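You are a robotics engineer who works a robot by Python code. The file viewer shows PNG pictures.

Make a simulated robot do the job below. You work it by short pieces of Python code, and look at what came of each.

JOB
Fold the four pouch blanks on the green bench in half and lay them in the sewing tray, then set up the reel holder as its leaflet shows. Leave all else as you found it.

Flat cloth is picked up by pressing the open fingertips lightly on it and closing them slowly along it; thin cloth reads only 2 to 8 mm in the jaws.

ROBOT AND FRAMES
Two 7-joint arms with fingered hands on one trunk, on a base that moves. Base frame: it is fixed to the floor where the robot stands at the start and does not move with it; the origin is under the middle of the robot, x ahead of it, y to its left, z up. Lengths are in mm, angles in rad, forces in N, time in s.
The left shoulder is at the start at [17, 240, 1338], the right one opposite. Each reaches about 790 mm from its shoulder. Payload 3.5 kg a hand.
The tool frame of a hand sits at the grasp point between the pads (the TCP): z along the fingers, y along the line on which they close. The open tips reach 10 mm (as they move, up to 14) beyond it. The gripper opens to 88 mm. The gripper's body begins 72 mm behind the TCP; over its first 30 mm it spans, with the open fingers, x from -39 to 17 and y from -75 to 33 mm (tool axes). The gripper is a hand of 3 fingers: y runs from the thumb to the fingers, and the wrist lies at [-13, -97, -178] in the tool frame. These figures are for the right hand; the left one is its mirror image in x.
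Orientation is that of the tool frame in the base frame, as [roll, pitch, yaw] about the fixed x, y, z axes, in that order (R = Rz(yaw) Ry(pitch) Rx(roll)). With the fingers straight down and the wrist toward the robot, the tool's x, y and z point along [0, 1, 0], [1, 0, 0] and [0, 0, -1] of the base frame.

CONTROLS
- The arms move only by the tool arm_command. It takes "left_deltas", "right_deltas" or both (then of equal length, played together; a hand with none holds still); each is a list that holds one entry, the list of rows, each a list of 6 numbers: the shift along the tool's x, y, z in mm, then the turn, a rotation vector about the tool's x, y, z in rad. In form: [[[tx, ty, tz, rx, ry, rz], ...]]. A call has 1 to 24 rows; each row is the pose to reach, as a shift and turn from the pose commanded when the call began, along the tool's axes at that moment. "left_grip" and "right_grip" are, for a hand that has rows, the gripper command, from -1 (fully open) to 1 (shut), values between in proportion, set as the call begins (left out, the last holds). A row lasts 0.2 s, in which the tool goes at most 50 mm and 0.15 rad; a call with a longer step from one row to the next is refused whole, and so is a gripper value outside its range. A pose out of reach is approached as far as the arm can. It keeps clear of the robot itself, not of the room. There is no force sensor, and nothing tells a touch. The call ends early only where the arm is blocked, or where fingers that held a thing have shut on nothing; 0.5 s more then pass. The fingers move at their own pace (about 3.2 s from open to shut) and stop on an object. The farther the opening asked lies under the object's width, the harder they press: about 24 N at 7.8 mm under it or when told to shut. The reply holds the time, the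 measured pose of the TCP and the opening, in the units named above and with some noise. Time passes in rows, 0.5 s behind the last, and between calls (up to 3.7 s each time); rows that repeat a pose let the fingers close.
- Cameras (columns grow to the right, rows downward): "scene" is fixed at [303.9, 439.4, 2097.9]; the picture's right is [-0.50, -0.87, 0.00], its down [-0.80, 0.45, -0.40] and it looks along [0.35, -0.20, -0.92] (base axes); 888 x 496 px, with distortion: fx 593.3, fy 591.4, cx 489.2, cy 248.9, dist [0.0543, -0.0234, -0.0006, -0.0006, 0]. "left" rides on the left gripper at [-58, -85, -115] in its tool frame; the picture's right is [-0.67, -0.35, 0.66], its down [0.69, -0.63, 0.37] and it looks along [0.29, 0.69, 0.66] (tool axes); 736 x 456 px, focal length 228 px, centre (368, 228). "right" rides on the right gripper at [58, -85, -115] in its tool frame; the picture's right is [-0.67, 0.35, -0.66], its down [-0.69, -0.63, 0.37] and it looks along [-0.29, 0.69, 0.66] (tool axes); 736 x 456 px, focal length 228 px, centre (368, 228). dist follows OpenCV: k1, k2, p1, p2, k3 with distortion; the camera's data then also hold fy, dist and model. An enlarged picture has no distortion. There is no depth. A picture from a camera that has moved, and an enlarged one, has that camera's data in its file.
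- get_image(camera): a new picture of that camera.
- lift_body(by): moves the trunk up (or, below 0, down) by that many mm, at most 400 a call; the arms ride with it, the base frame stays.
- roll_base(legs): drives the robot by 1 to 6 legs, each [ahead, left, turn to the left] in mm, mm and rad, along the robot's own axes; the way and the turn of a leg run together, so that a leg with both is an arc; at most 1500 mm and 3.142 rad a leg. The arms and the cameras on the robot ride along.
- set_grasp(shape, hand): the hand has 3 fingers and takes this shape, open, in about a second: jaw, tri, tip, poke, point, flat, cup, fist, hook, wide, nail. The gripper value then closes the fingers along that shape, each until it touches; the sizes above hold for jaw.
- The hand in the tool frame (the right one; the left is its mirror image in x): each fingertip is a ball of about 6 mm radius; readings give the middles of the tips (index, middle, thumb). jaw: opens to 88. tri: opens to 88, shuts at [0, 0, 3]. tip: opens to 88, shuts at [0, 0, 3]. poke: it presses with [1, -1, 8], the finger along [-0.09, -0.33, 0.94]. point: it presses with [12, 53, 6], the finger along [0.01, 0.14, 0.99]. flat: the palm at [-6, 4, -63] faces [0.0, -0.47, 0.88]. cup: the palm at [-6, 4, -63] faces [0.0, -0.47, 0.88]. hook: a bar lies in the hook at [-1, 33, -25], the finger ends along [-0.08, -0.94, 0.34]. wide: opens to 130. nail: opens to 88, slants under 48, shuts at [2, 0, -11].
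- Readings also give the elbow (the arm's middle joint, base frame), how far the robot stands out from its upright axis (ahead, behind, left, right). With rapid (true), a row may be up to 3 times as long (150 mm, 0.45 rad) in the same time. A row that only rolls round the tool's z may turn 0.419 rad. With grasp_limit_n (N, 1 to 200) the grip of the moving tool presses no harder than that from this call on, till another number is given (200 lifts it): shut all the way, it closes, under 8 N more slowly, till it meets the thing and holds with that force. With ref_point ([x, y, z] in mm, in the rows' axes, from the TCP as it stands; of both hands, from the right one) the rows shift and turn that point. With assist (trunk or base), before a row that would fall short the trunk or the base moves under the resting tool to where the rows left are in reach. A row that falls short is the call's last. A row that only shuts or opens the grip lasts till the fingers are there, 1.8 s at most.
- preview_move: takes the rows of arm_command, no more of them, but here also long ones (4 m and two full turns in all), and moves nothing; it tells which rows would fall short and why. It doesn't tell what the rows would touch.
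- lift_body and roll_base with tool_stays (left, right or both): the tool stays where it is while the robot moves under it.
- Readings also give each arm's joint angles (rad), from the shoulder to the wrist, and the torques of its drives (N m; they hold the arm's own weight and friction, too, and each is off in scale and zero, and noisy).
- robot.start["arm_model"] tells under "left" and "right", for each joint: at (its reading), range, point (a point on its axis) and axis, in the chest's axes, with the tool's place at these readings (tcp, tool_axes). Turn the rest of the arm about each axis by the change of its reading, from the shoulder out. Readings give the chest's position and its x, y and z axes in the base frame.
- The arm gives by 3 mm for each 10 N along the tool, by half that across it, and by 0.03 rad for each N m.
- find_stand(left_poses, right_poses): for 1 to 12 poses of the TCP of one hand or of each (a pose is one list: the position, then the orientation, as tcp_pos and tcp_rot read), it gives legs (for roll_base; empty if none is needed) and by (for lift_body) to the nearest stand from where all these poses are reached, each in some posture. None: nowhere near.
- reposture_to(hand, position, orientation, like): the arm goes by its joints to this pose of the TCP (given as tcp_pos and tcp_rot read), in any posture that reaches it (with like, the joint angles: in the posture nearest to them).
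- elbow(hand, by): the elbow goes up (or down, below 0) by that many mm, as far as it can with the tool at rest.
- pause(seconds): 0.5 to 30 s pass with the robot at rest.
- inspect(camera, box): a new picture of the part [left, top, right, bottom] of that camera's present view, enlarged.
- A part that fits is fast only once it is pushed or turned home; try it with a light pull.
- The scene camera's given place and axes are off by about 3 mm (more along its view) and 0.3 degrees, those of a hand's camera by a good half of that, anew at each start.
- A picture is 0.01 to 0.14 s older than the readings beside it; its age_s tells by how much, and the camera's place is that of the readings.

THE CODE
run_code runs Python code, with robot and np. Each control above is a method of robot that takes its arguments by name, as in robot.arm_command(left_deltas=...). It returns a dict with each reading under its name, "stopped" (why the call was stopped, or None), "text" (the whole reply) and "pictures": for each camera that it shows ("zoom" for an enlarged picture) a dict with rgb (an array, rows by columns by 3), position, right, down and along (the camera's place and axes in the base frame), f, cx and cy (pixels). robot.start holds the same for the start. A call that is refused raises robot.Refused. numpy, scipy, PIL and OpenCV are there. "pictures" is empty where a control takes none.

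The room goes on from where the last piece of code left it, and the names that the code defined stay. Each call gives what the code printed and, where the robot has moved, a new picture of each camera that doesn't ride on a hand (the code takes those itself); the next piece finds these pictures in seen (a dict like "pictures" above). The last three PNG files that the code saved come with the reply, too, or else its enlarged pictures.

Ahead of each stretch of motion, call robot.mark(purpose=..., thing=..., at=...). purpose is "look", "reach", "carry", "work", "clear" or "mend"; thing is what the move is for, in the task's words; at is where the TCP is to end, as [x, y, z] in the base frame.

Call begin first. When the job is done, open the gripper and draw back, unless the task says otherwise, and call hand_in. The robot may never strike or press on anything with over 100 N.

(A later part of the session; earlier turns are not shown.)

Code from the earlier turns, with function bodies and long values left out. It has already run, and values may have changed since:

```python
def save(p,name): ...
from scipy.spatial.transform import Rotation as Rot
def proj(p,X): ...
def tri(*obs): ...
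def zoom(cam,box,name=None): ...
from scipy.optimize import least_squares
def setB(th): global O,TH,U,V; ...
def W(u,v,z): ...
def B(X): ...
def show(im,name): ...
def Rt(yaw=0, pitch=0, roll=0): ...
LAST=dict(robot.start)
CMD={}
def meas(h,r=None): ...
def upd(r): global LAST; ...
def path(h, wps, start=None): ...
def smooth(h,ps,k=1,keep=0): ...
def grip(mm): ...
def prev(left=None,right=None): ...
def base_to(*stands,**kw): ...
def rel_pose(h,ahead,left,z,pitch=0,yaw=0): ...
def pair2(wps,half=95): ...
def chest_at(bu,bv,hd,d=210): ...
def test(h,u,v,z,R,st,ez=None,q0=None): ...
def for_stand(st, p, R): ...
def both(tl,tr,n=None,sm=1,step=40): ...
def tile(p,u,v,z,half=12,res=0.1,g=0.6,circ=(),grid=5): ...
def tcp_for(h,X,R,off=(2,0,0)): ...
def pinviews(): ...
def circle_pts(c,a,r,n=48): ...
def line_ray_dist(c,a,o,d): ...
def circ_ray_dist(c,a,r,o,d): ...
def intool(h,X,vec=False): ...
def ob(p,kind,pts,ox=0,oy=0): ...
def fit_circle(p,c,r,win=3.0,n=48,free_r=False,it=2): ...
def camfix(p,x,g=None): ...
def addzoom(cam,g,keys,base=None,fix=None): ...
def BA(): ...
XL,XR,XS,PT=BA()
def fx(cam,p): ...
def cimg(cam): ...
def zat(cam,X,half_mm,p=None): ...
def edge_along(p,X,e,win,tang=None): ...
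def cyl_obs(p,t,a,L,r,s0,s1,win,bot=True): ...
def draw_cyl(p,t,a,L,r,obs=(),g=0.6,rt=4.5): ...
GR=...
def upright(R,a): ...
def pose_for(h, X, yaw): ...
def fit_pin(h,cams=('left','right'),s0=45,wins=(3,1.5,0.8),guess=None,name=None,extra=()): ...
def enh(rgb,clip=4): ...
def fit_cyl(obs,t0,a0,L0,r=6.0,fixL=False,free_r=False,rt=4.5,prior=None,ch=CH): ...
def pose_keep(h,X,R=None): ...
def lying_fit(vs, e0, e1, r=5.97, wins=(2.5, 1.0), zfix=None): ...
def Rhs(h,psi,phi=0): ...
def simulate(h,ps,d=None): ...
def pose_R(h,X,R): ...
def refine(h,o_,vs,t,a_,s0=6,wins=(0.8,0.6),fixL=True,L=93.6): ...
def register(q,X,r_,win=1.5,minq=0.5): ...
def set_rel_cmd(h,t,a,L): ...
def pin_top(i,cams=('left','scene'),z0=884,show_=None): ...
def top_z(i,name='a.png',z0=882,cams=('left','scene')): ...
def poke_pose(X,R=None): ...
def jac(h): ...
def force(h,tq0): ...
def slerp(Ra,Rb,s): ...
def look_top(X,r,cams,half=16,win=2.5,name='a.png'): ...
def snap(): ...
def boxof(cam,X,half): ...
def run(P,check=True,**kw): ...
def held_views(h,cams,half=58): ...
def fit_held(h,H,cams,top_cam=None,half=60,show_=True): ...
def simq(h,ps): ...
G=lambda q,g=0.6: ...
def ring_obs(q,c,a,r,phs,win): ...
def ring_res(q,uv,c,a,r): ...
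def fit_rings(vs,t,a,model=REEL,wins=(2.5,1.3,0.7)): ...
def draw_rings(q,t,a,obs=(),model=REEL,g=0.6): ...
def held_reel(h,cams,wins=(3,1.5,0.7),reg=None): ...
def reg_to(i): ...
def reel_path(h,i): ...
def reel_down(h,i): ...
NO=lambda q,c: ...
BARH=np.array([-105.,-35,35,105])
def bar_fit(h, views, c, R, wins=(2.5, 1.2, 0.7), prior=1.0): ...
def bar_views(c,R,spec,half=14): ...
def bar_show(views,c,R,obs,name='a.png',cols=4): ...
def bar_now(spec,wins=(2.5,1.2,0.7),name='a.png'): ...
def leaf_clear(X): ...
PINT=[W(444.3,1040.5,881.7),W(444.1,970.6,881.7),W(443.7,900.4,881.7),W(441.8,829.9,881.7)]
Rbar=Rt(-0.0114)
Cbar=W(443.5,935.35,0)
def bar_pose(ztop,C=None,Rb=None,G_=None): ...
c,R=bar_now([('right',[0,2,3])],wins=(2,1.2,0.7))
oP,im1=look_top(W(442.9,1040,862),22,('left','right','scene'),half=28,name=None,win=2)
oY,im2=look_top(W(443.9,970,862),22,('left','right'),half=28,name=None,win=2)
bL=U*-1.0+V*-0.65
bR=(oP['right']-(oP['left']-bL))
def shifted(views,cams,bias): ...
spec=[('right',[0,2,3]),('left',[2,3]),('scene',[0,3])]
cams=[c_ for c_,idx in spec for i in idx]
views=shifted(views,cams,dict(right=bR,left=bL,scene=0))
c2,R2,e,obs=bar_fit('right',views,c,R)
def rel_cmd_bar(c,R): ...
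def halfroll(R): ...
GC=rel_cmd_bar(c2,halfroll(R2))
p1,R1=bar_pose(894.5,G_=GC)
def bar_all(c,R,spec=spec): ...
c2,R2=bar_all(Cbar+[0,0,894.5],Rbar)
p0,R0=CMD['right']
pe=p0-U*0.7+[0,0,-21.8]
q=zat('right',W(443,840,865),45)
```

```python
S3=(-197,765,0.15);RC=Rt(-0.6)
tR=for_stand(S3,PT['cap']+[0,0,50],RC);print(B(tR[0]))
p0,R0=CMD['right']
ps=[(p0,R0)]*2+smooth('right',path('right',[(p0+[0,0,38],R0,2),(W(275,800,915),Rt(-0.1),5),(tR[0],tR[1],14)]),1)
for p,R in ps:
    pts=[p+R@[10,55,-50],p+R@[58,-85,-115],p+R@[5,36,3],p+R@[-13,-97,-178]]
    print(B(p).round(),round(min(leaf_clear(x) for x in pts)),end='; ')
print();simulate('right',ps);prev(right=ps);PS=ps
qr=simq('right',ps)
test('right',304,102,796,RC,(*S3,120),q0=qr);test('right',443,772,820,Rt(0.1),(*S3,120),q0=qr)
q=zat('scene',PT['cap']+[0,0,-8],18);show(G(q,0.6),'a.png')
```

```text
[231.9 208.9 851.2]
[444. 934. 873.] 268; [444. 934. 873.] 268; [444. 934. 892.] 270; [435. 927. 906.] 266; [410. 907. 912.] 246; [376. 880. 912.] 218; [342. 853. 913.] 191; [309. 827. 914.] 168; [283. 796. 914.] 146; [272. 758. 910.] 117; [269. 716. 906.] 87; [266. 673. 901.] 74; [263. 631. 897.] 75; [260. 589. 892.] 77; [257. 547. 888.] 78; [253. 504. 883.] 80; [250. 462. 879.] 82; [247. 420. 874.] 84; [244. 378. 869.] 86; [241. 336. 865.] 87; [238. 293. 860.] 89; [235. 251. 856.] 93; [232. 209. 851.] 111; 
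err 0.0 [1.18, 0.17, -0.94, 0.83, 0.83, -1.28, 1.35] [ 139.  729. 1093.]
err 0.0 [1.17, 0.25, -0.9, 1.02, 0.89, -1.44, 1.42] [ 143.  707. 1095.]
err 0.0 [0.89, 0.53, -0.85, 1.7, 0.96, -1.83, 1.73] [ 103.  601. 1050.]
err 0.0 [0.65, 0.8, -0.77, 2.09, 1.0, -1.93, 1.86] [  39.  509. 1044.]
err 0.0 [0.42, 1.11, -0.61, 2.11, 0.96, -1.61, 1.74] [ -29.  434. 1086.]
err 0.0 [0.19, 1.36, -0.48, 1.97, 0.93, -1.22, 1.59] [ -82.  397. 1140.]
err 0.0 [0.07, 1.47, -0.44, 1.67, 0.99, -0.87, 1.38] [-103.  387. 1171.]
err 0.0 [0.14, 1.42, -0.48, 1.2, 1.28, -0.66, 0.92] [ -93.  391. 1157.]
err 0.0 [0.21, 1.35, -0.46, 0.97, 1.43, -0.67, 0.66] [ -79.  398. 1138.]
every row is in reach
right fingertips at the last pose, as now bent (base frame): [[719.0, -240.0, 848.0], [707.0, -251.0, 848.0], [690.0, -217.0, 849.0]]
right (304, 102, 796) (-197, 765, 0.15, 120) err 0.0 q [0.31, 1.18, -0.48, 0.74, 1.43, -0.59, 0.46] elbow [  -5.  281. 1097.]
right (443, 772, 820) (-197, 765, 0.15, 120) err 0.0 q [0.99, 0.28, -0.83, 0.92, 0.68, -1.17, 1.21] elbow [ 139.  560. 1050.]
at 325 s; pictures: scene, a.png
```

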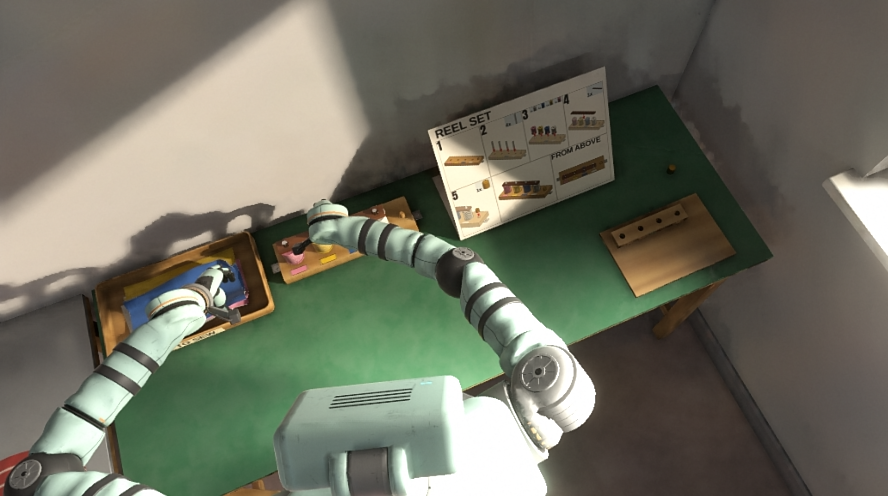

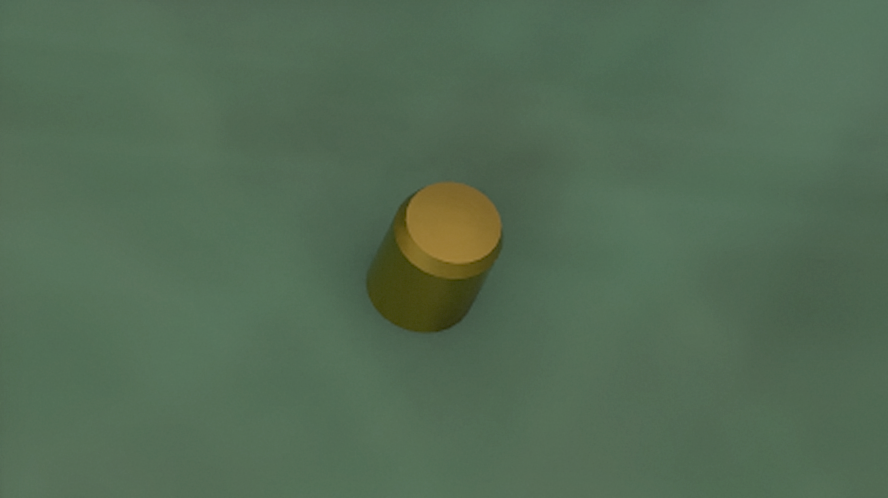

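```python
robot.mark(purpose='reach',thing='brass cap',at=[float(x) for x in PT['cap']+[0,0,-5]])
run({'right':PS},rg=grip(36),quiet=True)
if not LAST['stopped']: base_to(S3)
oC,_=look_top(PT['cap'],8,('right','scene'),name='a.png')
vr=zat('right',PT['cap']+[0,0,-10],20);show(G(vr,0.5),'b.png')
z1=zoom('scene',[260,185,430,295]);show(G(z1,0.7),'c.png')
```

```text
left B [ 309.4 1059.   945.5] err [0. 0. 0.] rot err [0. 0. 0.] open 57.5 elbow [ -15. 1253. 1185.] q [1.13, 1.13, -1.21, 1.78, 1.24, -1.01, 1.06]
right B [308.4 101.4 849.1] err [0. 0. 0.] rot err [0. 0. 0.] open 35.2 elbow [ -22.  251. 1149.] q [0.24, 1.39, -0.56, 1.0, 1.44, -0.62, 0.71]
t 333.1 base [-195.5  762.3] 0.155 chest [-199.5  757.3 1213.9] bow 0.076 out [600.0, 260.0, 520.0, 780.0] travel [-290.0, 165.0] stopped None
right q 1.0 off [-0.4 -0.5] | scene q 0.85 off [-0.1 -0.1] |
at 333 s; pictures: scene, a.png, b.png, c.png
```

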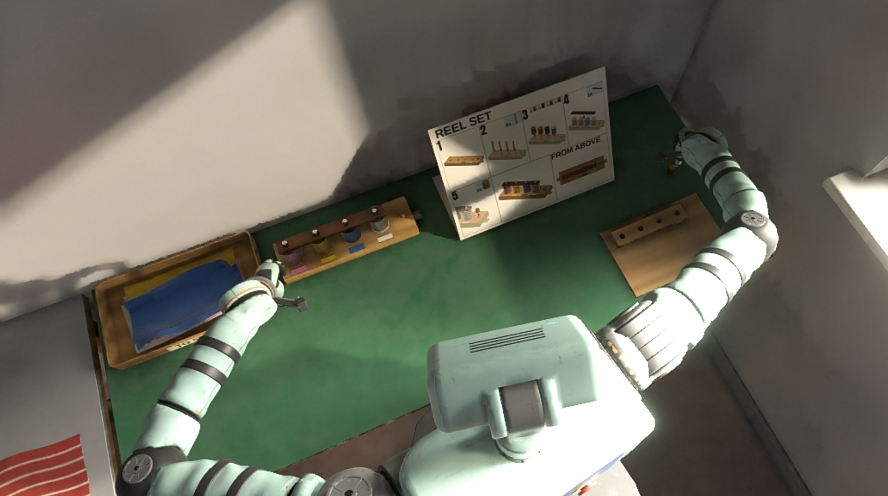

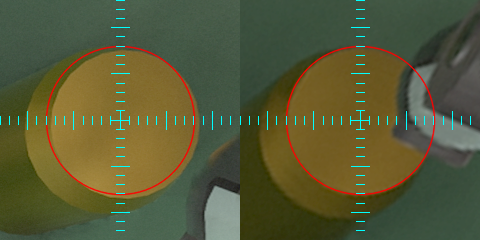

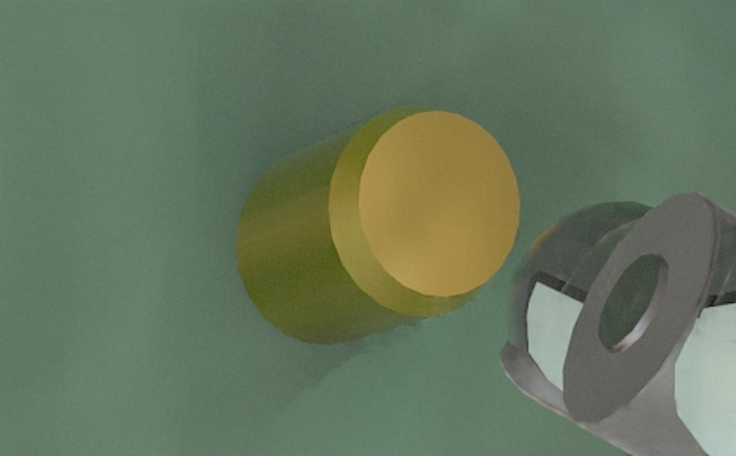

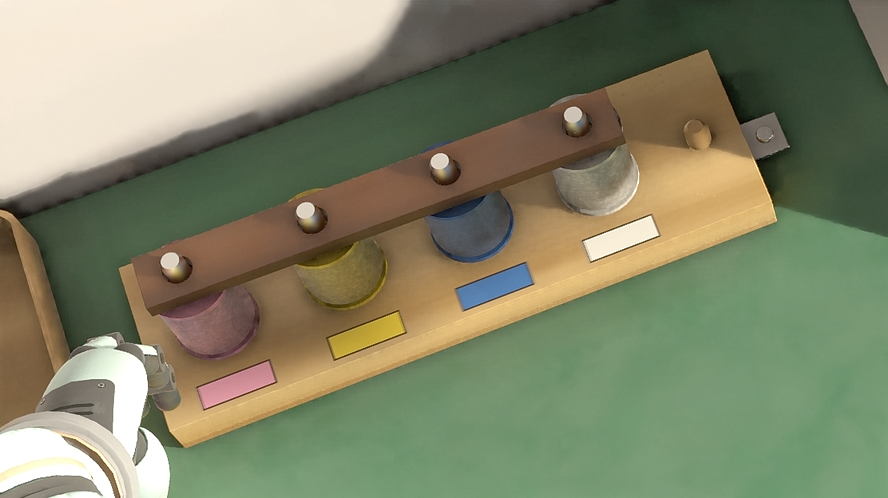

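```python
XC=oC['right'];dn=np.array([0,0,-1.])
def fit_ring1(q,c,s0,r0,phs,wins=(1.5,0.7)):
    s_,r=s0,r0
    for win in wins:
        obs=ring_obs(q,c+dn*s_,dn,r,phs,win)
        x=least_squares(lambda x:[ring_res(q,uv,c+dn*x[0],dn,x[1]) for uv in obs],[s_,r],loss='cauchy',f_scale=0.15).x;s_,r=x
    return round(s_,2),round(r,2)
print('top r',fit_circle(vr,XC,8,win=1,free_r=True)[1])
print('chamfer',fit_ring1(vr,XC,2.5,9.4,np.linspace(-1.4,1.4,30)),'bottom',fit_ring1(vr,XC,21,9.4,np.linspace(-1.4,1.4,30)))
PEG=W(443.05,772.3,820.5)
ims=[];obs=[]
for cam in('scene','left'):
    q=zat(cam,PEG,18);f=fit_circle(q,PEG,4.0,win=1.8,free_r=True);print(cam,f and (B(f[0]),round(f[1],2),f[2]))
    if f: obs.append((q,*proj(q,f[0])))
    ims.append(tile(q,*B(PEG),half=12,res=0.06,circ=(4.0,6.65)))
show(np.hstack(ims),'a.png')
if len(obs)==2: print(B(tri(*obs)[0]),tri(*obs)[1])
q=zat('left',PEG+[0,0,-7],16);show(G(q),'b.png')
```

```text
top r 8.0
chamfer (np.float64(3.14), np.float64(9.26)) bottom (np.float64(21.19), np.float64(9.17))
scene (array([443.7, 772.5, 820.5]), np.float64(4.01), 0.8958333333333334)
left (array([442.7, 771.9, 820.5]), np.float64(4.01), 0.9166666666666666)
[442.9 772.4 821. ] [0.6, 0.6]
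at 333 s; pictures: a.png, b.png
```

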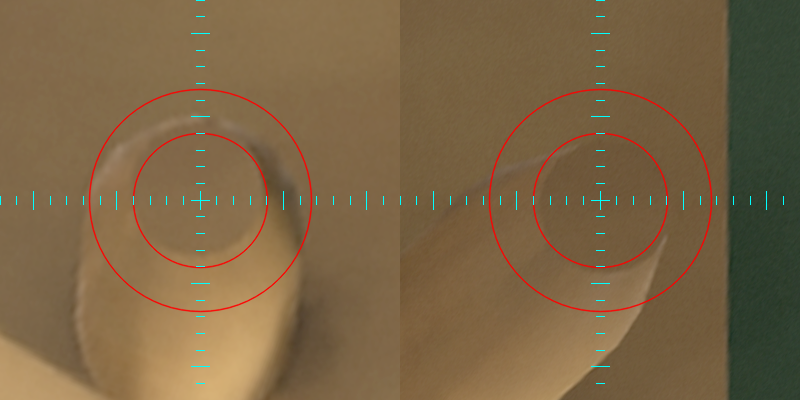

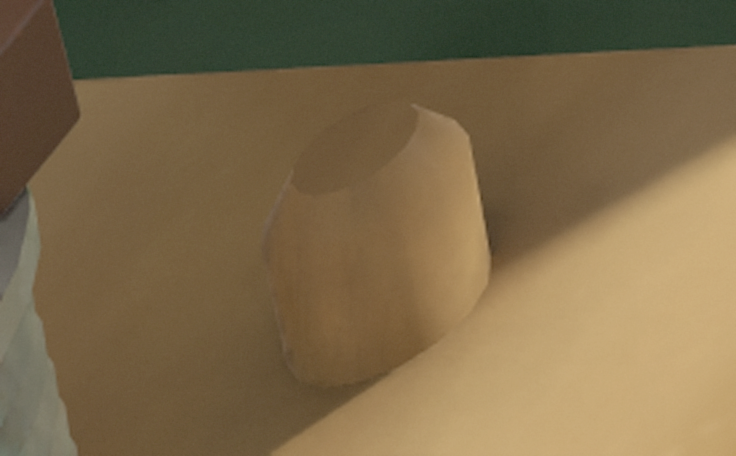

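```python
PEG=W(443.3,772.4,820.9)
gC=XC+[0,0,-6]-RC@np.array([-1.3,-0.3,0])
run({'right':path('right',[(gC+[0,0,22],RC,2),(gC,RC,3)])},quiet=True)
o_,_=look_top(XC,8,('right',),name=None);print(intool('right',o_['right']))
e=intool('right',o_['right'])
if abs(e[0]+1.3)<2.2 and abs(e[1])<3:
    run({'right':[CMD['right']]*5},rg=1,grasp_limit_n=8,quiet=True)
print(LAST['right_opening'],LAST['right_fingertips'])
vr=zat('right',XC+[0,0,-10],22);show(G(vr,0.5),'a.png')
```

```text
right q 1.0 off [-0.  0.] | 
[-1.6  0.7 -4.2]
7.8 [[5.2, 11.3, 4.5], [-9.6, 9.5, 3.9], [-0.3, -14.2, 2.9]]
at 338 s; pictures: scene, a.png
```

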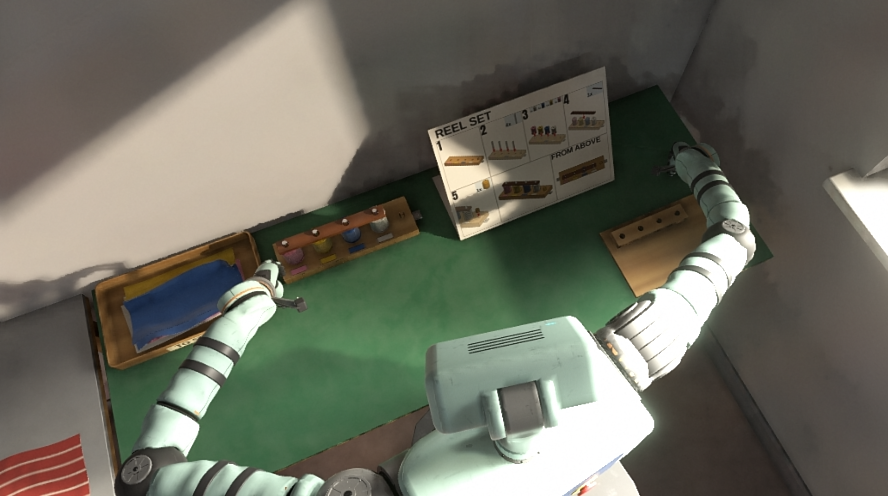

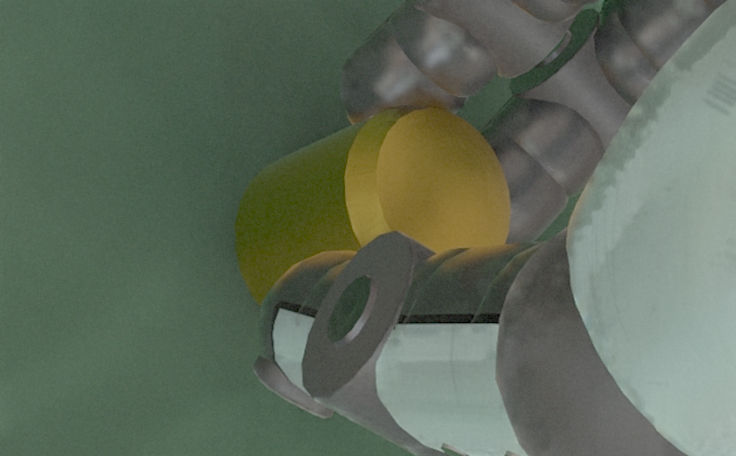

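```python
CAP=[(0,8.0,np.linspace(-np.pi,np.pi,32,endpoint=False)),(3.14,9.25,np.linspace(-1.5,1.5,20)),(21.2,9.2,np.linspace(-1.45,1.45,24))]
def held_cap(cams,bias=None,wins=(2,1.1,0.6),name='a.png',half=22):
    g=GR['right'];p,R=meas('right');t=p+R@g['t'];a=R@g['a'];vs=[]
    for c_ in cams:
        q=zat(c_,t+a*15,half)
        if bias: q['position']=q['position']-bias[c_]
        vs.append(q)
    t,a,e,obs=fit_rings(vs,t,a,CAP,wins)
    print('cap top',B(t),'tilt',np.round(1000*np.array([a@U,a@V])),'bottom',B(t+a*21.2),'res',round(e,2),'tool',intool('right',t).round(2).tolist(),np.round(1000*intool('right',a,True)))
    GR['right']=dict(t=intool('right',t),a=intool('right',a,True),L=21.2)
    show(np.hstack([draw_rings(q,t,a,obs,CAP)[:456,:736] for q in vs]),name);return t,a
GR['right']=dict(t=np.array([-1.6,-0.3,-4.2]),a=np.array([0,0,1.]),L=21.2)
p0,R0=CMD['right']
robot.mark(purpose='carry',thing='brass cap to the peg',at=[float(x) for x in PEG+[0,0,24]])
run({'right':path('right',[(p0+[0,0,20],R0,2)])},quiet=True)
print(LAST['right_opening'],LAST['right_fingertips'])
t,a=held_cap(['right'])
pH,RH=pose_R('right',PEG+[0,0,7],Rt(0.0))
ps=smooth('right',path('right',[(W(245,220,870),Rt(-0.5),4),(W(255,660,885),Rt(-0.1),11),(W(330,760,885),RH,3),(pH+[0,0,18]-U*12,RH,3),(pH,RH,2)]),2)
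for p,R in ps:
    pts=[p+R@[10,55,-50],p+R@[58,-85,-115],p+R@[5,26,3],p+R@[-13,-97,-178],p+R@[-39,33,-80]]
    print(B(p).round(),round(min(leaf_clear(x) for x in pts)),end='; ')
print();simulate('right',ps);prev(right=ps);PS=ps
```

```text
10.8 [[4.4, 11.1, 3.1], [-9.6, 9.5, 3.9], [-0.5, -14.4, 1.9]]
cap top [304.  101.2 820.5] tilt [-22.  34.] bottom [303.6 102.  799.3] res 0.07 tool [-1.48, 0.98, -3.81] [ 16. -39. 999.]
[290. 132. 829.] 134; [275. 161. 843.] 113; [261. 191. 856.] 99; [251. 224. 865.] 89; [247. 261. 871.] 83; [247. 300. 873.] 83; [248. 340. 874.] 82; [249. 380. 875.] 82; [250. 420. 877.] 81; [250. 460. 878.] 80; [251. 500. 880.] 80; [252. 540. 881.] 79; [253. 580. 882.] 79; [256. 620. 884.] 77; [264. 658. 884.] 70; [282. 693. 885.] 64; [306. 725. 885.] 69; [333. 749. 882.] 60; [364. 763. 877.] 61; [395. 769. 870.] 66; [420. 772. 863.] 69; [435. 774. 854.] 71; [442. 774. 845.] 71; 
err 0.0 [0.12, 1.4, -0.53, 1.16, 1.25, -0.58, 0.92] [ -39.  246. 1147.]
err 0.0 [-0.23, 1.58, -0.3, 1.71, 0.92, -0.71, 1.48] [ -77.  231. 1204.]
err 0.0 [-0.12, 1.49, -0.32, 2.02, 0.85, -1.07, 1.69] [ -70.  234. 1176.]
err 0.0 [0.15, 1.24, -0.48, 2.19, 0.87, -1.51, 1.8] [ -33.  262. 1103.]
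err 0.0 [0.4, 0.92, -0.66, 2.21, 0.9, -1.89, 1.9] [  23.  331. 1034.]
err 0.0 [0.63, 0.61, -0.8, 2.0, 0.87, -2.01, 1.9] [  79.  425. 1007.]
err 0.0 [0.87, 0.44, -0.88, 1.55, 0.78, -1.72, 1.7] [ 129.  498. 1035.]
err 0.0 [1.02, 0.34, -0.92, 1.1, 0.72, -1.38, 1.5] [ 150.  543. 1061.]
err 0.0 [1.04, 0.32, -0.93, 1.03, 0.71, -1.32, 1.47] [ 151.  551. 1063.]
every row is in reach
right fingertips at the last pose, as now bent (base frame): [[986.0, 312.0, 843.0], [982.0, 297.0, 842.0], [961.0, 310.0, 843.0]]
at 339 s; pictures: scene, a.png
```

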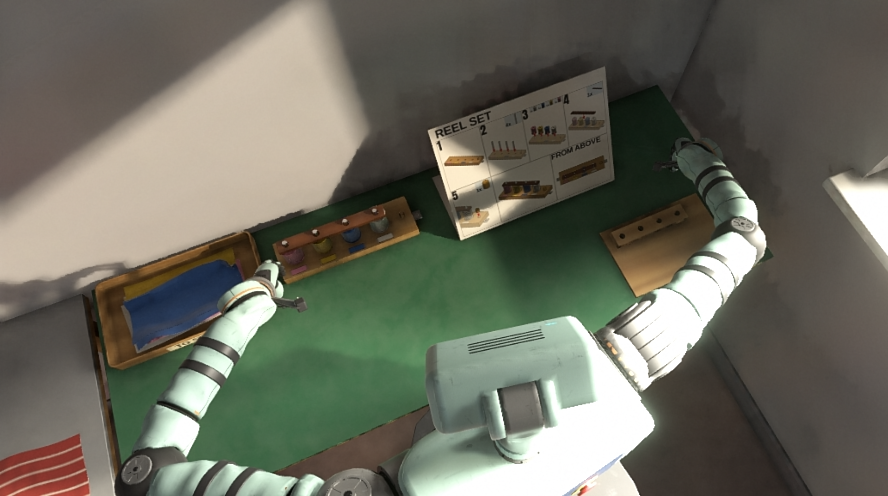

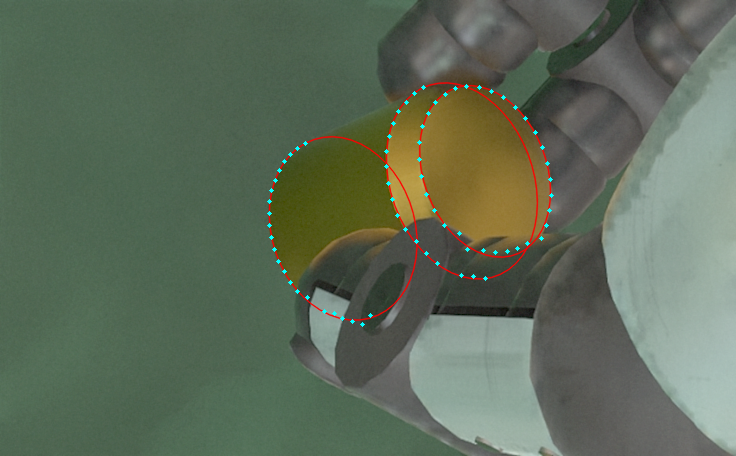

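```python
run({'right':PS})
print(LAST['right_fingertips'])
bias={}
ims=[]
for cam in('right','left','scene'):
    q=zat(cam,PEG+[0,0,-4],18);f=fit_circle(q,PEG,4.0,win=1.8);print(cam,f and (B(f[0])-B(PEG),f[2]))
    bias[cam]=f[0]-PEG if f else 0
    ims.append(tile(q,*B(PEG),half=14,res=0.07,circ=(4.0,6.65)))
show(np.hstack(ims),'b.png')
t,a=held_cap(['right','left'])
save(cimg('right'),'c.png')
```

```text
left B [ 309.  1062.8  944.5] err [-0.4  3.8 -1. ] rot err [-4.  1. -0.] open 57.5 elbow [ -15. 1254. 1185.] q [1.13, 1.14, -1.21, 1.78, 1.24, -1.01, 1.07]
right B [441.1 774.4 845. ] err [-1.3  0.6 -0.2] rot err [-1. -1.  1.] open 9.7 elbow [ 149.  547. 1064.] q [1.04, 0.33, -0.95, 1.05, 0.72, -1.33, 1.48]
t 344.5 base [-195.6  762.6] 0.155 chest [-198.9  761.9 1213.9] bow 0.077 out [670.0, 260.0, 530.0, 340.0] travel [-290.0, 165.0] stopped None
[[4.4, 11.1, 3.1], [-8.3, 9.7, 3.7], [-0.3, -13.9, 3.3]]
right (array([-1.7,  0.1,  0. ]), 0.4375)
left (array([-0.7, -0.5,  0. ]), 0.4583333333333333)
scene (array([ 1.2, -1.5,  0. ]), 0.5416666666666666)
cap top [441.4 772.3 848.5] tilt [27. -4.] bottom [442.  772.2 827.3] res 0.1 tool [-2.19, 0.4, -3.41] [  13.  -13. 1000.]
at 345 s; pictures: scene, b.png, a.png, c.png
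```

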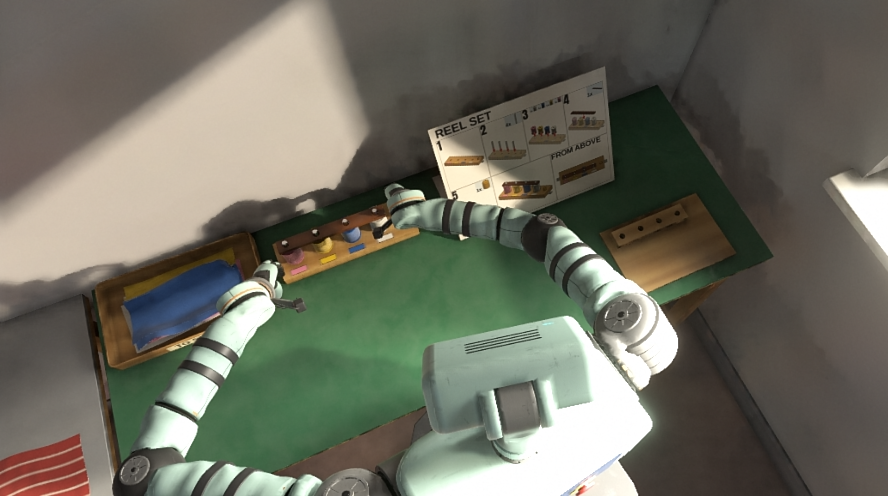

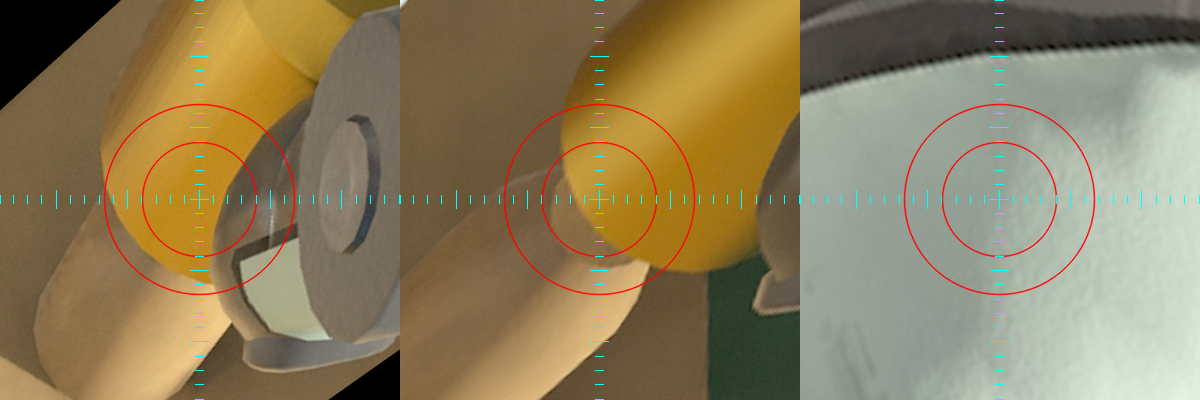

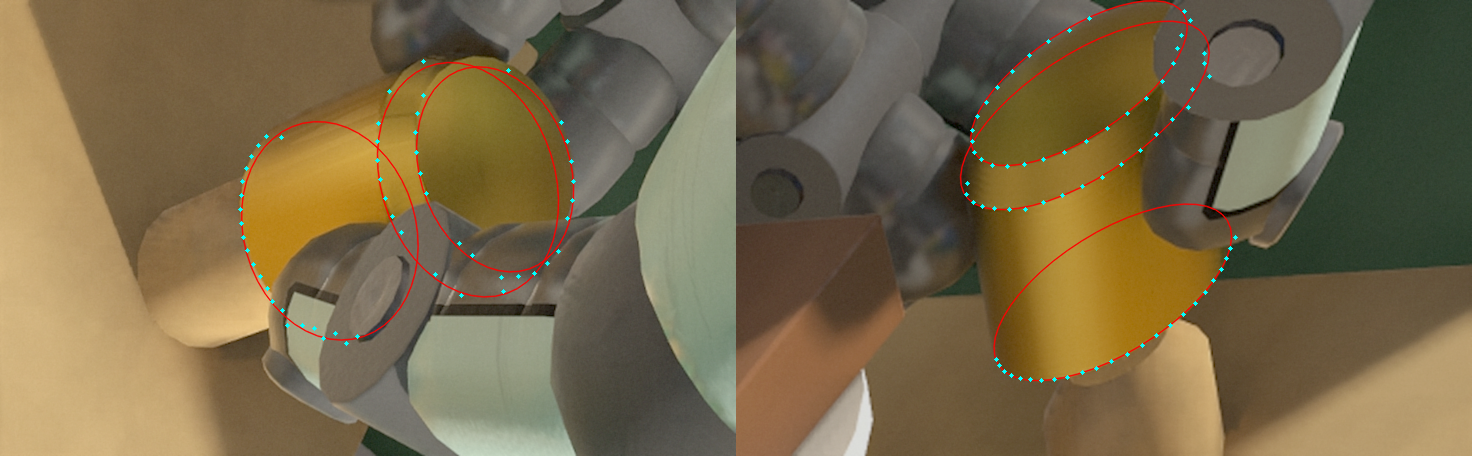

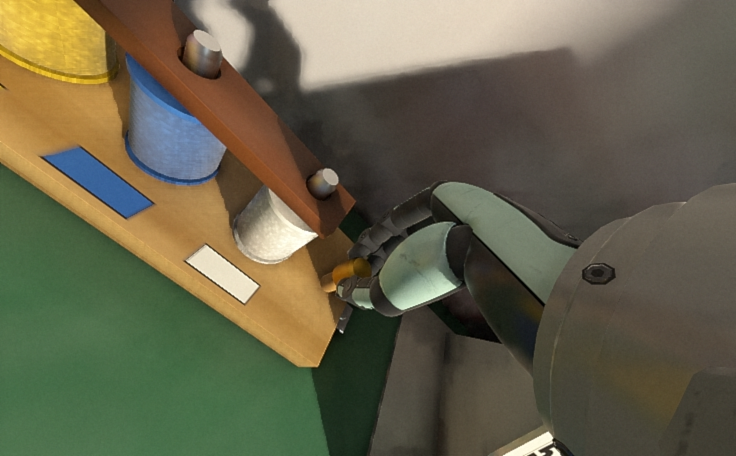

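```python
PB=W(443.15,772.35,805.9);bias={};ims=[]
for cam in('right','left'):
    q=zat(cam,PB+[0,0,5],16);c_=PB.copy()
    for win in(1.8,0.8):
        obs=ring_obs(q,c_,dn,6.65,np.linspace(-1.45,1.45,30),win)
        x=least_squares(lambda x:[ring_res(q,uv,c_+[x[0],x[1],0],dn,6.65) for uv in obs],[0,0],loss='cauchy',f_scale=0.15);c_=c_+[*x.x,0]
    bias[cam]=c_-PB;print(cam,np.round(B(c_)-B(PB),2).tolist(),np.median(abs(x.fun)).round(2))
    ims.append(draw_rings(q,c_,dn,[(q,uv) for uv in obs],[(0,6.65,None),(-15,4,None)]))
show(np.hstack(ims),'b.png')
t,a=held_cap(['right','left'],bias)
print('bottom-peg',np.round(B(t+a*21.2)-B(PB),2).tolist())
```

```text
right [0.31, -0.48, 0.0] 0.04
left [-0.54, -0.58, 0.0] 0.04
cap top [441.2 773.6 849.1] tilt [28. -6.] bottom [441.8 773.4 827.9] res 0.05 tool [-0.93, 0.24, -4.06] [  11.  -12. 1000.]
bottom-peg [-1.34, 1.08, 21.99]
at 345 s; pictures: b.png, a.png
```

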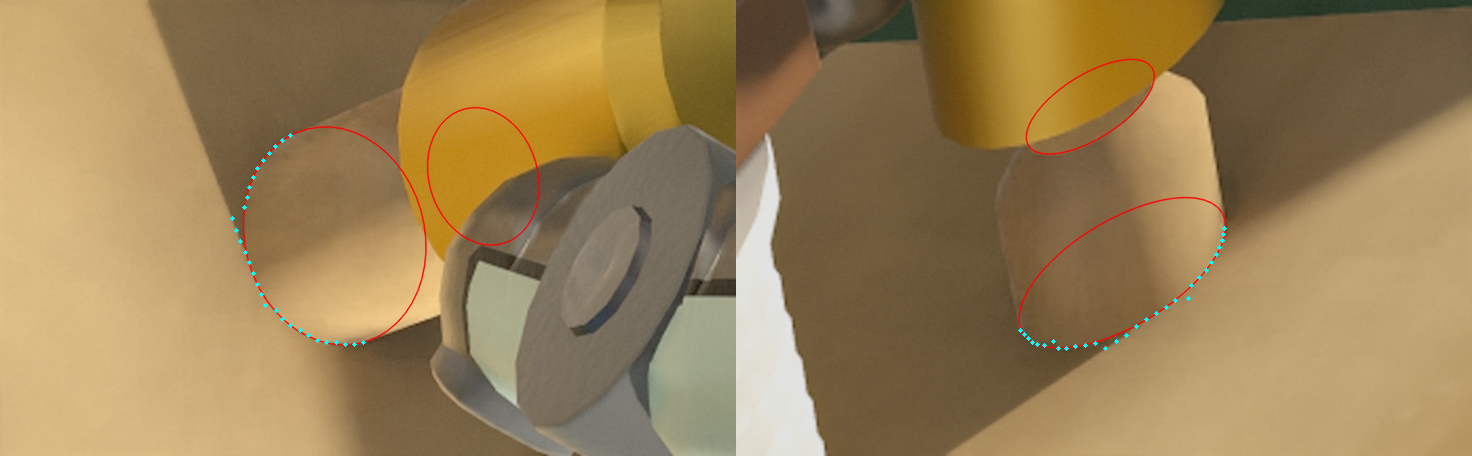

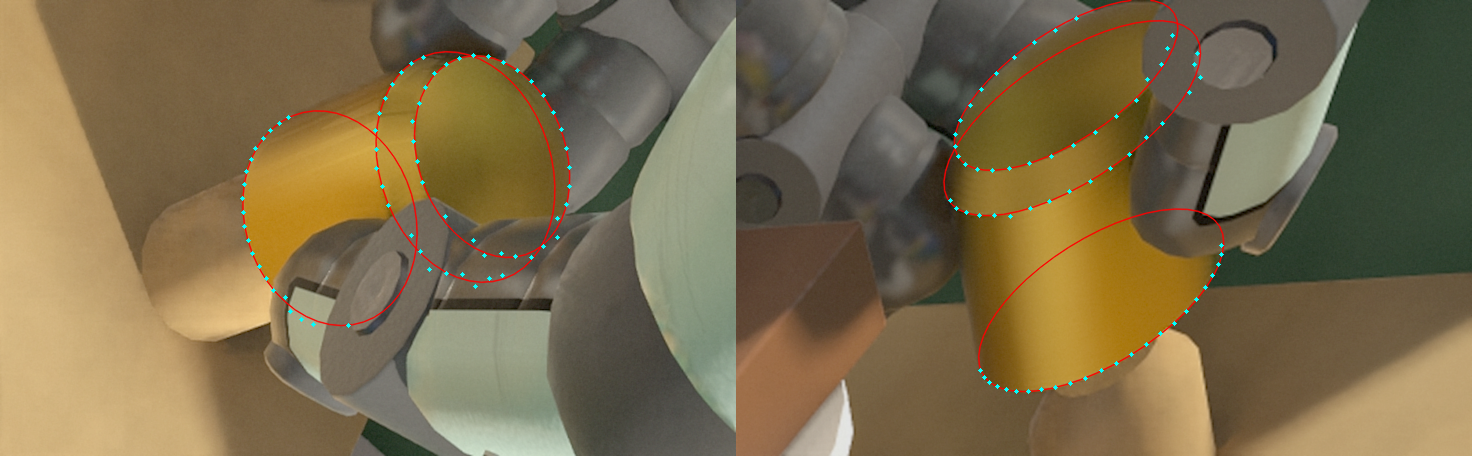

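```python
set_rel_cmd('right',t,a,21.2)
p1,R1=pose_R('right',PB-U*0.4+[0,0,17],CMD['right'][1]);p2,_=pose_R('right',PB-U*0.4+[0,0,-0.5],R1)
robot.mark(purpose='carry',thing='brass cap onto the peg',at=[float(x) for x in p2])
TQR=np.array(LAST['right_joint torques'])
run({'right':path('right',[(p1,R1,2),(p2,R1,5)])})
print(force('right',TQR),LAST['right_fingertips'])
GR['right']=dict(t=np.array([-0.9,0.2,-4.3]),a=np.array([0.01,-0.012,1.]),L=21.2)
t,a=held_cap(['right','left'],bias,wins=(3,2,1.1,0.6))
print('bottom-peg',np.round(B(t+a*21.2)-B(PB),2).tolist())
```

```text
left B [ 308.9 1062.8  944.6] err [-0.5  3.8 -0.9] rot err [-4.  1. -0.] open 57.5 elbow [ -15. 1254. 1185.] q [1.13, 1.14, -1.21, 1.78, 1.24, -1.01, 1.07]
right B [442.7 773.6 822.7] err [-1.2  1.  -0. ] rot err [-1. -1.  1.] open 9.7 elbow [ 147.  557. 1061.] q [1.04, 0.3, -0.96, 0.95, 0.71, -1.24, 1.44]
t 346.4 base [-195.6  762.6] 0.155 chest [-199.   761.8 1213.9] bow 0.077 out [670.0, 260.0, 530.0, 330.0] travel [-290.0, 165.0] stopped None
[ 1.8  2.4 -1.7] [[4.4, 11.1, 3.1], [-8.3, 9.7, 3.7], [-0.3, -13.9, 3.3]]
cap top [443.3 772.3 826.6] tilt [-0. -3.] bottom [443.3 772.2 805.4] res 0.05 tool [-1.34, 0.6, -3.85] [   7.  -13. 1000.]
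bottom-peg [0.13, -0.12, -0.53]
at 346 s; pictures: scene, a.png
```

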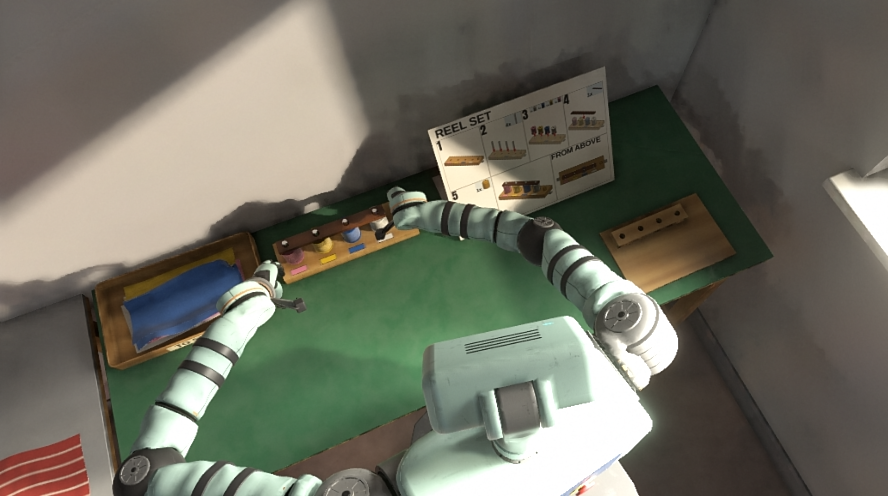

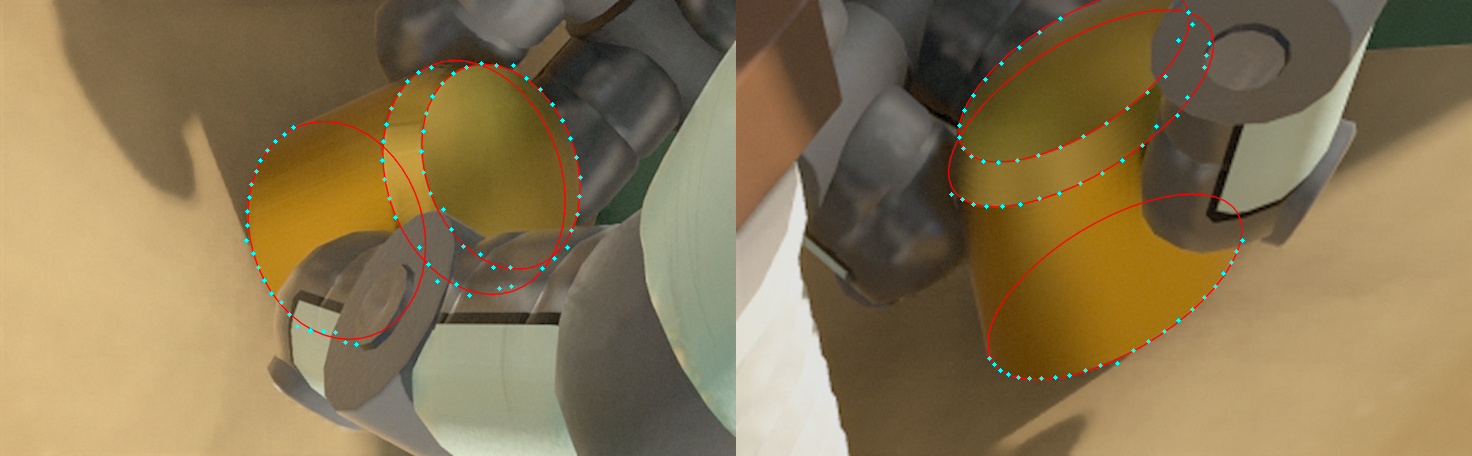

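```python
p0,R0=CMD['right'];PC0=p0.copy();TQR=np.array(LAST['right_joint torques'])
robot.mark(purpose='work',thing='press the cap home',at=[float(x) for x in p0])
run({'right':[(p0,R0)]*1+path('right',[(p0+[0,0,-10],R0,4)])},rg=1,grasp_limit_n=22)
print(force('right',TQR),LAST['right_fingertips'])
GR['right']=dict(t=intool('right',t),a=intool('right',dn,True),L=21.2)
t1,a1=held_cap(['right','left'],bias,wins=(2,1.1,0.6),name='b.png')
robot.mark(purpose='work',thing='pull check of the cap',at=[float(x) for x in PC0+[0,0,4]])
zz=meas('right')[0][2]
run({'right':path('right',[(np.array([*PC0[:2],zz+4.5]),R0,4)])})
print(force('right',TQR),LAST['right_fingertips'])
t2,a2=held_cap(['right','left'],bias,wins=(4,2,1.1,0.6))
```

```text
left B [ 307.9 1063.   944.8] err [-1.4  4.  -0.7] rot err [-4. -0. -0.] open 57.5 elbow [ -15. 1253. 1185.] q [1.13, 1.13, -1.21, 1.78, 1.24, -1.01, 1.06]
right B [442.7 774.5 817.6] err [-1.2  1.9  4.9] rot err [-0. -7.  2.] open 8.3 elbow [ 146.  562. 1060.] q [1.04, 0.28, -0.96, 0.91, 0.7, -1.21, 1.43]
t 347.9 base [-195.6  762.6] 0.157 chest [-201.4  761.9 1214. ] bow 0.075 out [670.0, 260.0, 530.0, 320.0] travel [-290.0, 165.0] stopped None
[ 1.1 -2.7 -8.9] [[8.2, 7.1, 1.5], [-8.9, 10.6, 4.3], [0.9, -11.2, 2.7]]
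cap top [443.8 772.9 827.2] tilt [-3. -1.] bottom [443.7 772.9 806. ] res 0.06 tool [-1.67, 1.19, -9.54] [   8.  -21. 1000.]
left B [ 308.9 1063.2  944.6] err [-0.5  4.2 -0.9] rot err [-4. -0. -0.] open 57.5 elbow [ -15. 1254. 1186.] q [1.13, 1.14, -1.21, 1.79, 1.24, -1.01, 1.07]
right B [442.2 775.3 821.5] err [-1.7  2.6 -0.6] rot err [ 2. -2.  2.] open 6.9 elbow [ 146.  558. 1060.] q [1.03, 0.29, -0.95, 0.95, 0.71, -1.24, 1.43]
t 349.1 base [-195.6  762.6] 0.155 chest [-198.5  762.8 1213.9] bow 0.077 out [670.0, 260.0, 530.0, 330.0] travel [-290.0, 165.0] stopped None
[-4.7 -7.6  4.5] [[6.6, 3.3, 2.4], [-9.0, 10.5, 5.0], [4.5, -8.5, 0.7]]
cap top [438.7 774.9 834.8] tilt [37. 39.] bottom [439.5 775.7 813.6] res 0.21 tool [-0.48, -3.33, -13.33] [ 46.  25. 999.]
at 349 s; pictures: scene, b.png, a.png
```

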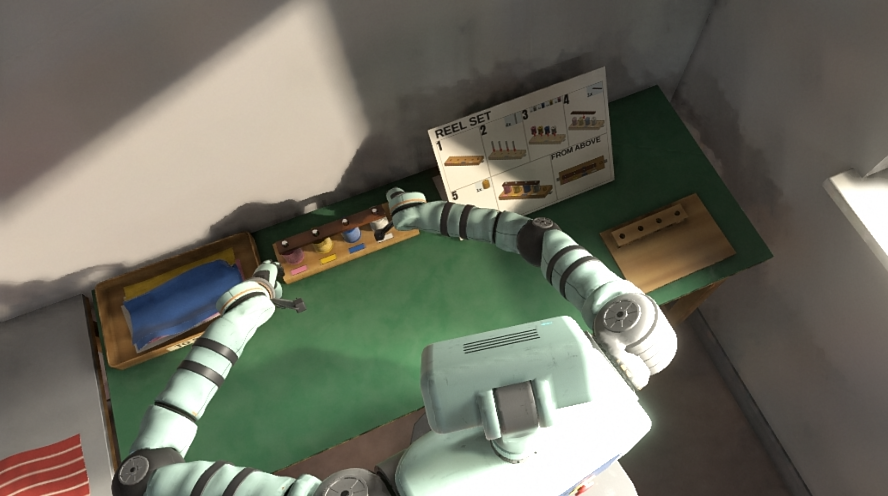

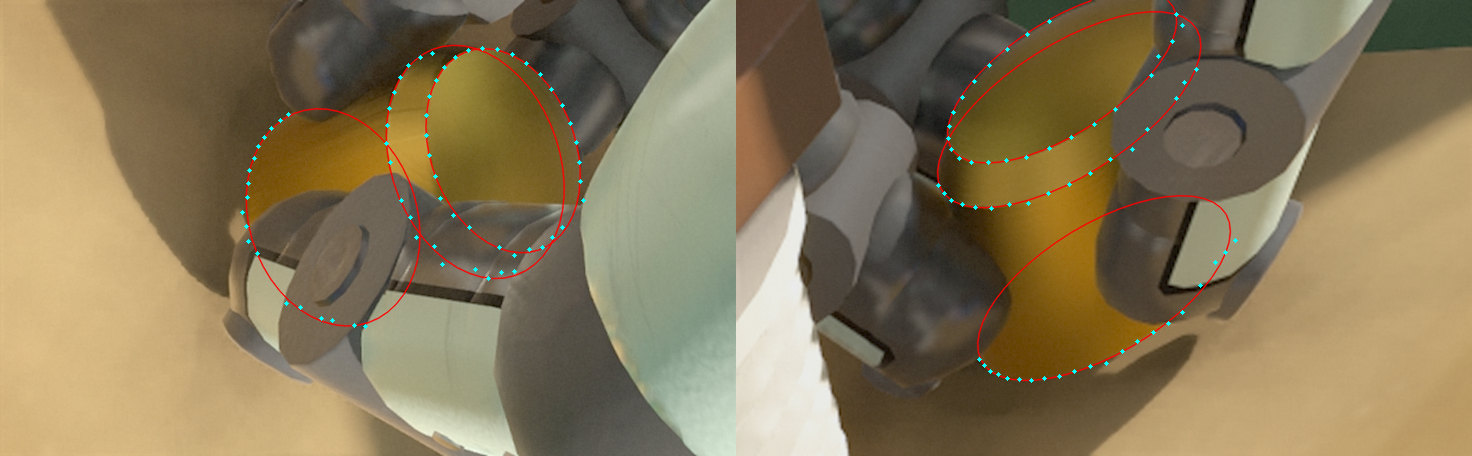

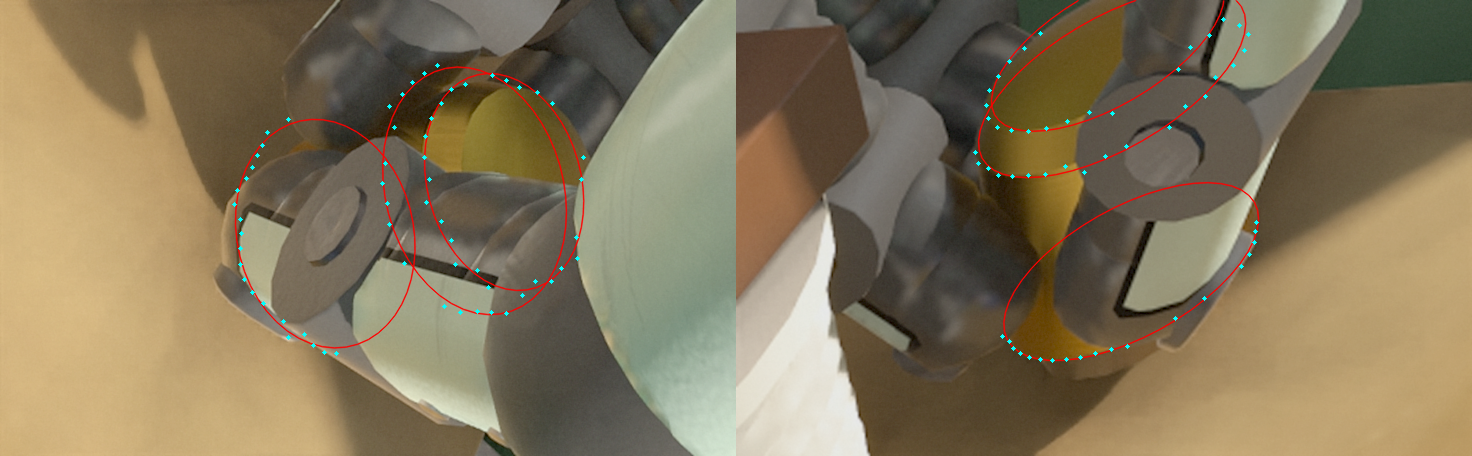

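```python
p0,R0=CMD['right']
robot.mark(purpose='work',thing='press the cap home',at=[float(x) for x in PB+[0,0,29]])
run({'right':path('right',[(p0+[0,0,-4.5],R0,1)])},quiet=True)
p0,R0=CMD['right'];CT=PB+[0,0,21.2]
RPk=Rt(0.0,0.2);tipR=np.array([1.,-1,8])
pk=CT+[0,0,16]-RPk@tipR
run({'right':[(p0,R0)]*4+path('right',[(p0+[0,0,22],R0,2),(pk,RPk,2)])},rg=grip(32),grasp_limit_n=8)
GR['right']=dict(t=intool('right',CT),a=intool('right',dn,True),L=21.2)
t,a=held_cap(['right','left'],bias,wins=(3,2,1.1,0.6))
```

```text
left B [ 309.  1062.2  944.9] err [-0.4  3.2 -0.6] rot err [-4.  1. -0.] open 57.5 elbow [ -15. 1253. 1185.] q [1.13, 1.13, -1.21, 1.78, 1.24, -1.01, 1.07]
right B [441.1 771.9 851.1] err [-1.4  0.6 -0. ] rot err [-3. -2.  0.] open 33.8 elbow [ 142.  528. 1052.] q [0.98, 0.38, -0.99, 1.19, 0.52, -1.31, 1.64]
t 353.0 base [-195.6  762.6] 0.157 chest [-199.3  761.5 1214. ] bow 0.077 out [680.0, 260.0, 530.0, 360.0] travel [-290.0, 165.0] stopped None
cap top [443.1 773.4 826.7] tilt [ 1. -6.] bottom [443.1 773.3 805.5] res 0.04 tool [1.58, -2.93, 24.26] [  -3. -200.  980.]
at 353 s; pictures: scene, a.png
```

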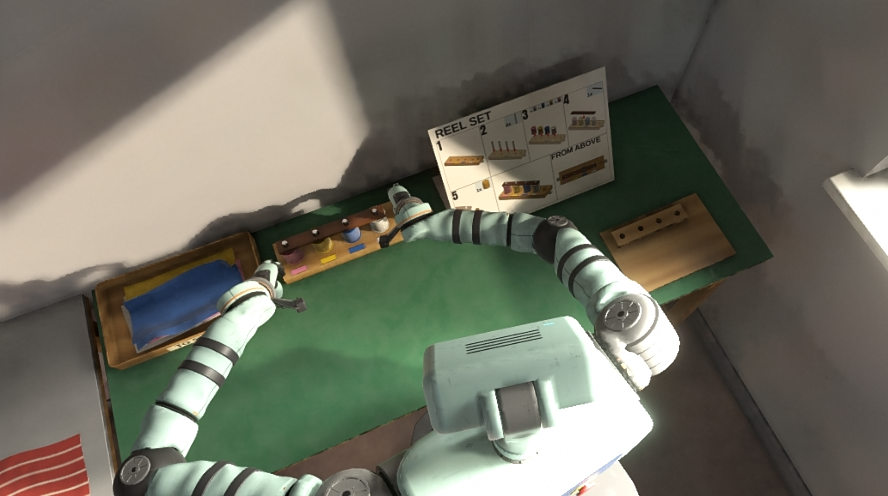

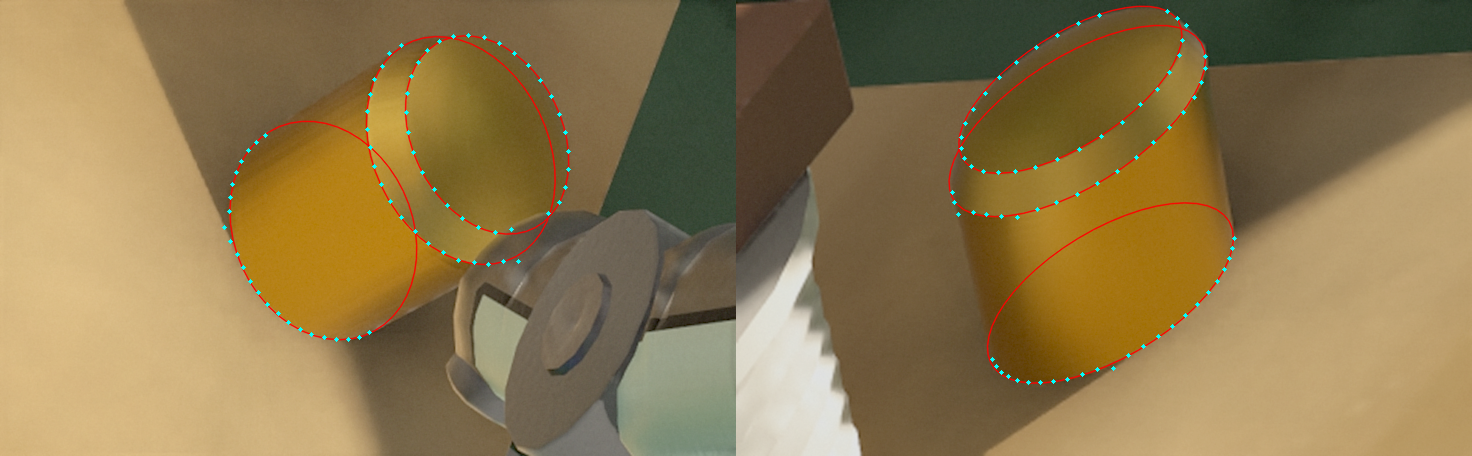

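```python
CT=t.copy()
r=upd(robot.set_grasp(shape='poke',hand='right'));print(r['right_fingertips'])
pk=CT+U*1.2+V*-0.8-RPk@tipR
TQR=np.array(LAST['right_joint torques'])
run({'right':path('right',[(pk+[0,0,4],RPk,3)])},rg=1,grasp_limit_n=200,quiet=True)
p,R=meas('right');print(LAST['right_fingertips'],np.round(B(p+R@np.array(LAST['right_fingertips'][0]))-B(CT),1).tolist())
ql=zat('left',CT+[0,0,3],26);qr=zat('right',CT+[0,0,3],26);show(np.hstack([G(qr),G(ql)]),'a.png')
```

```text
[[0.9, 3.2, 4.2], [-8.0, -3.3, -34.2], [8.6, 0.1, -32.7]]
[[2.2, 1.2, 3.1], [-7.3, -2.7, -38.9], [5.3, -2.9, -35.1]] [1.3, 1.3, 9.1]
at 356 s; pictures: scene, a.png
```

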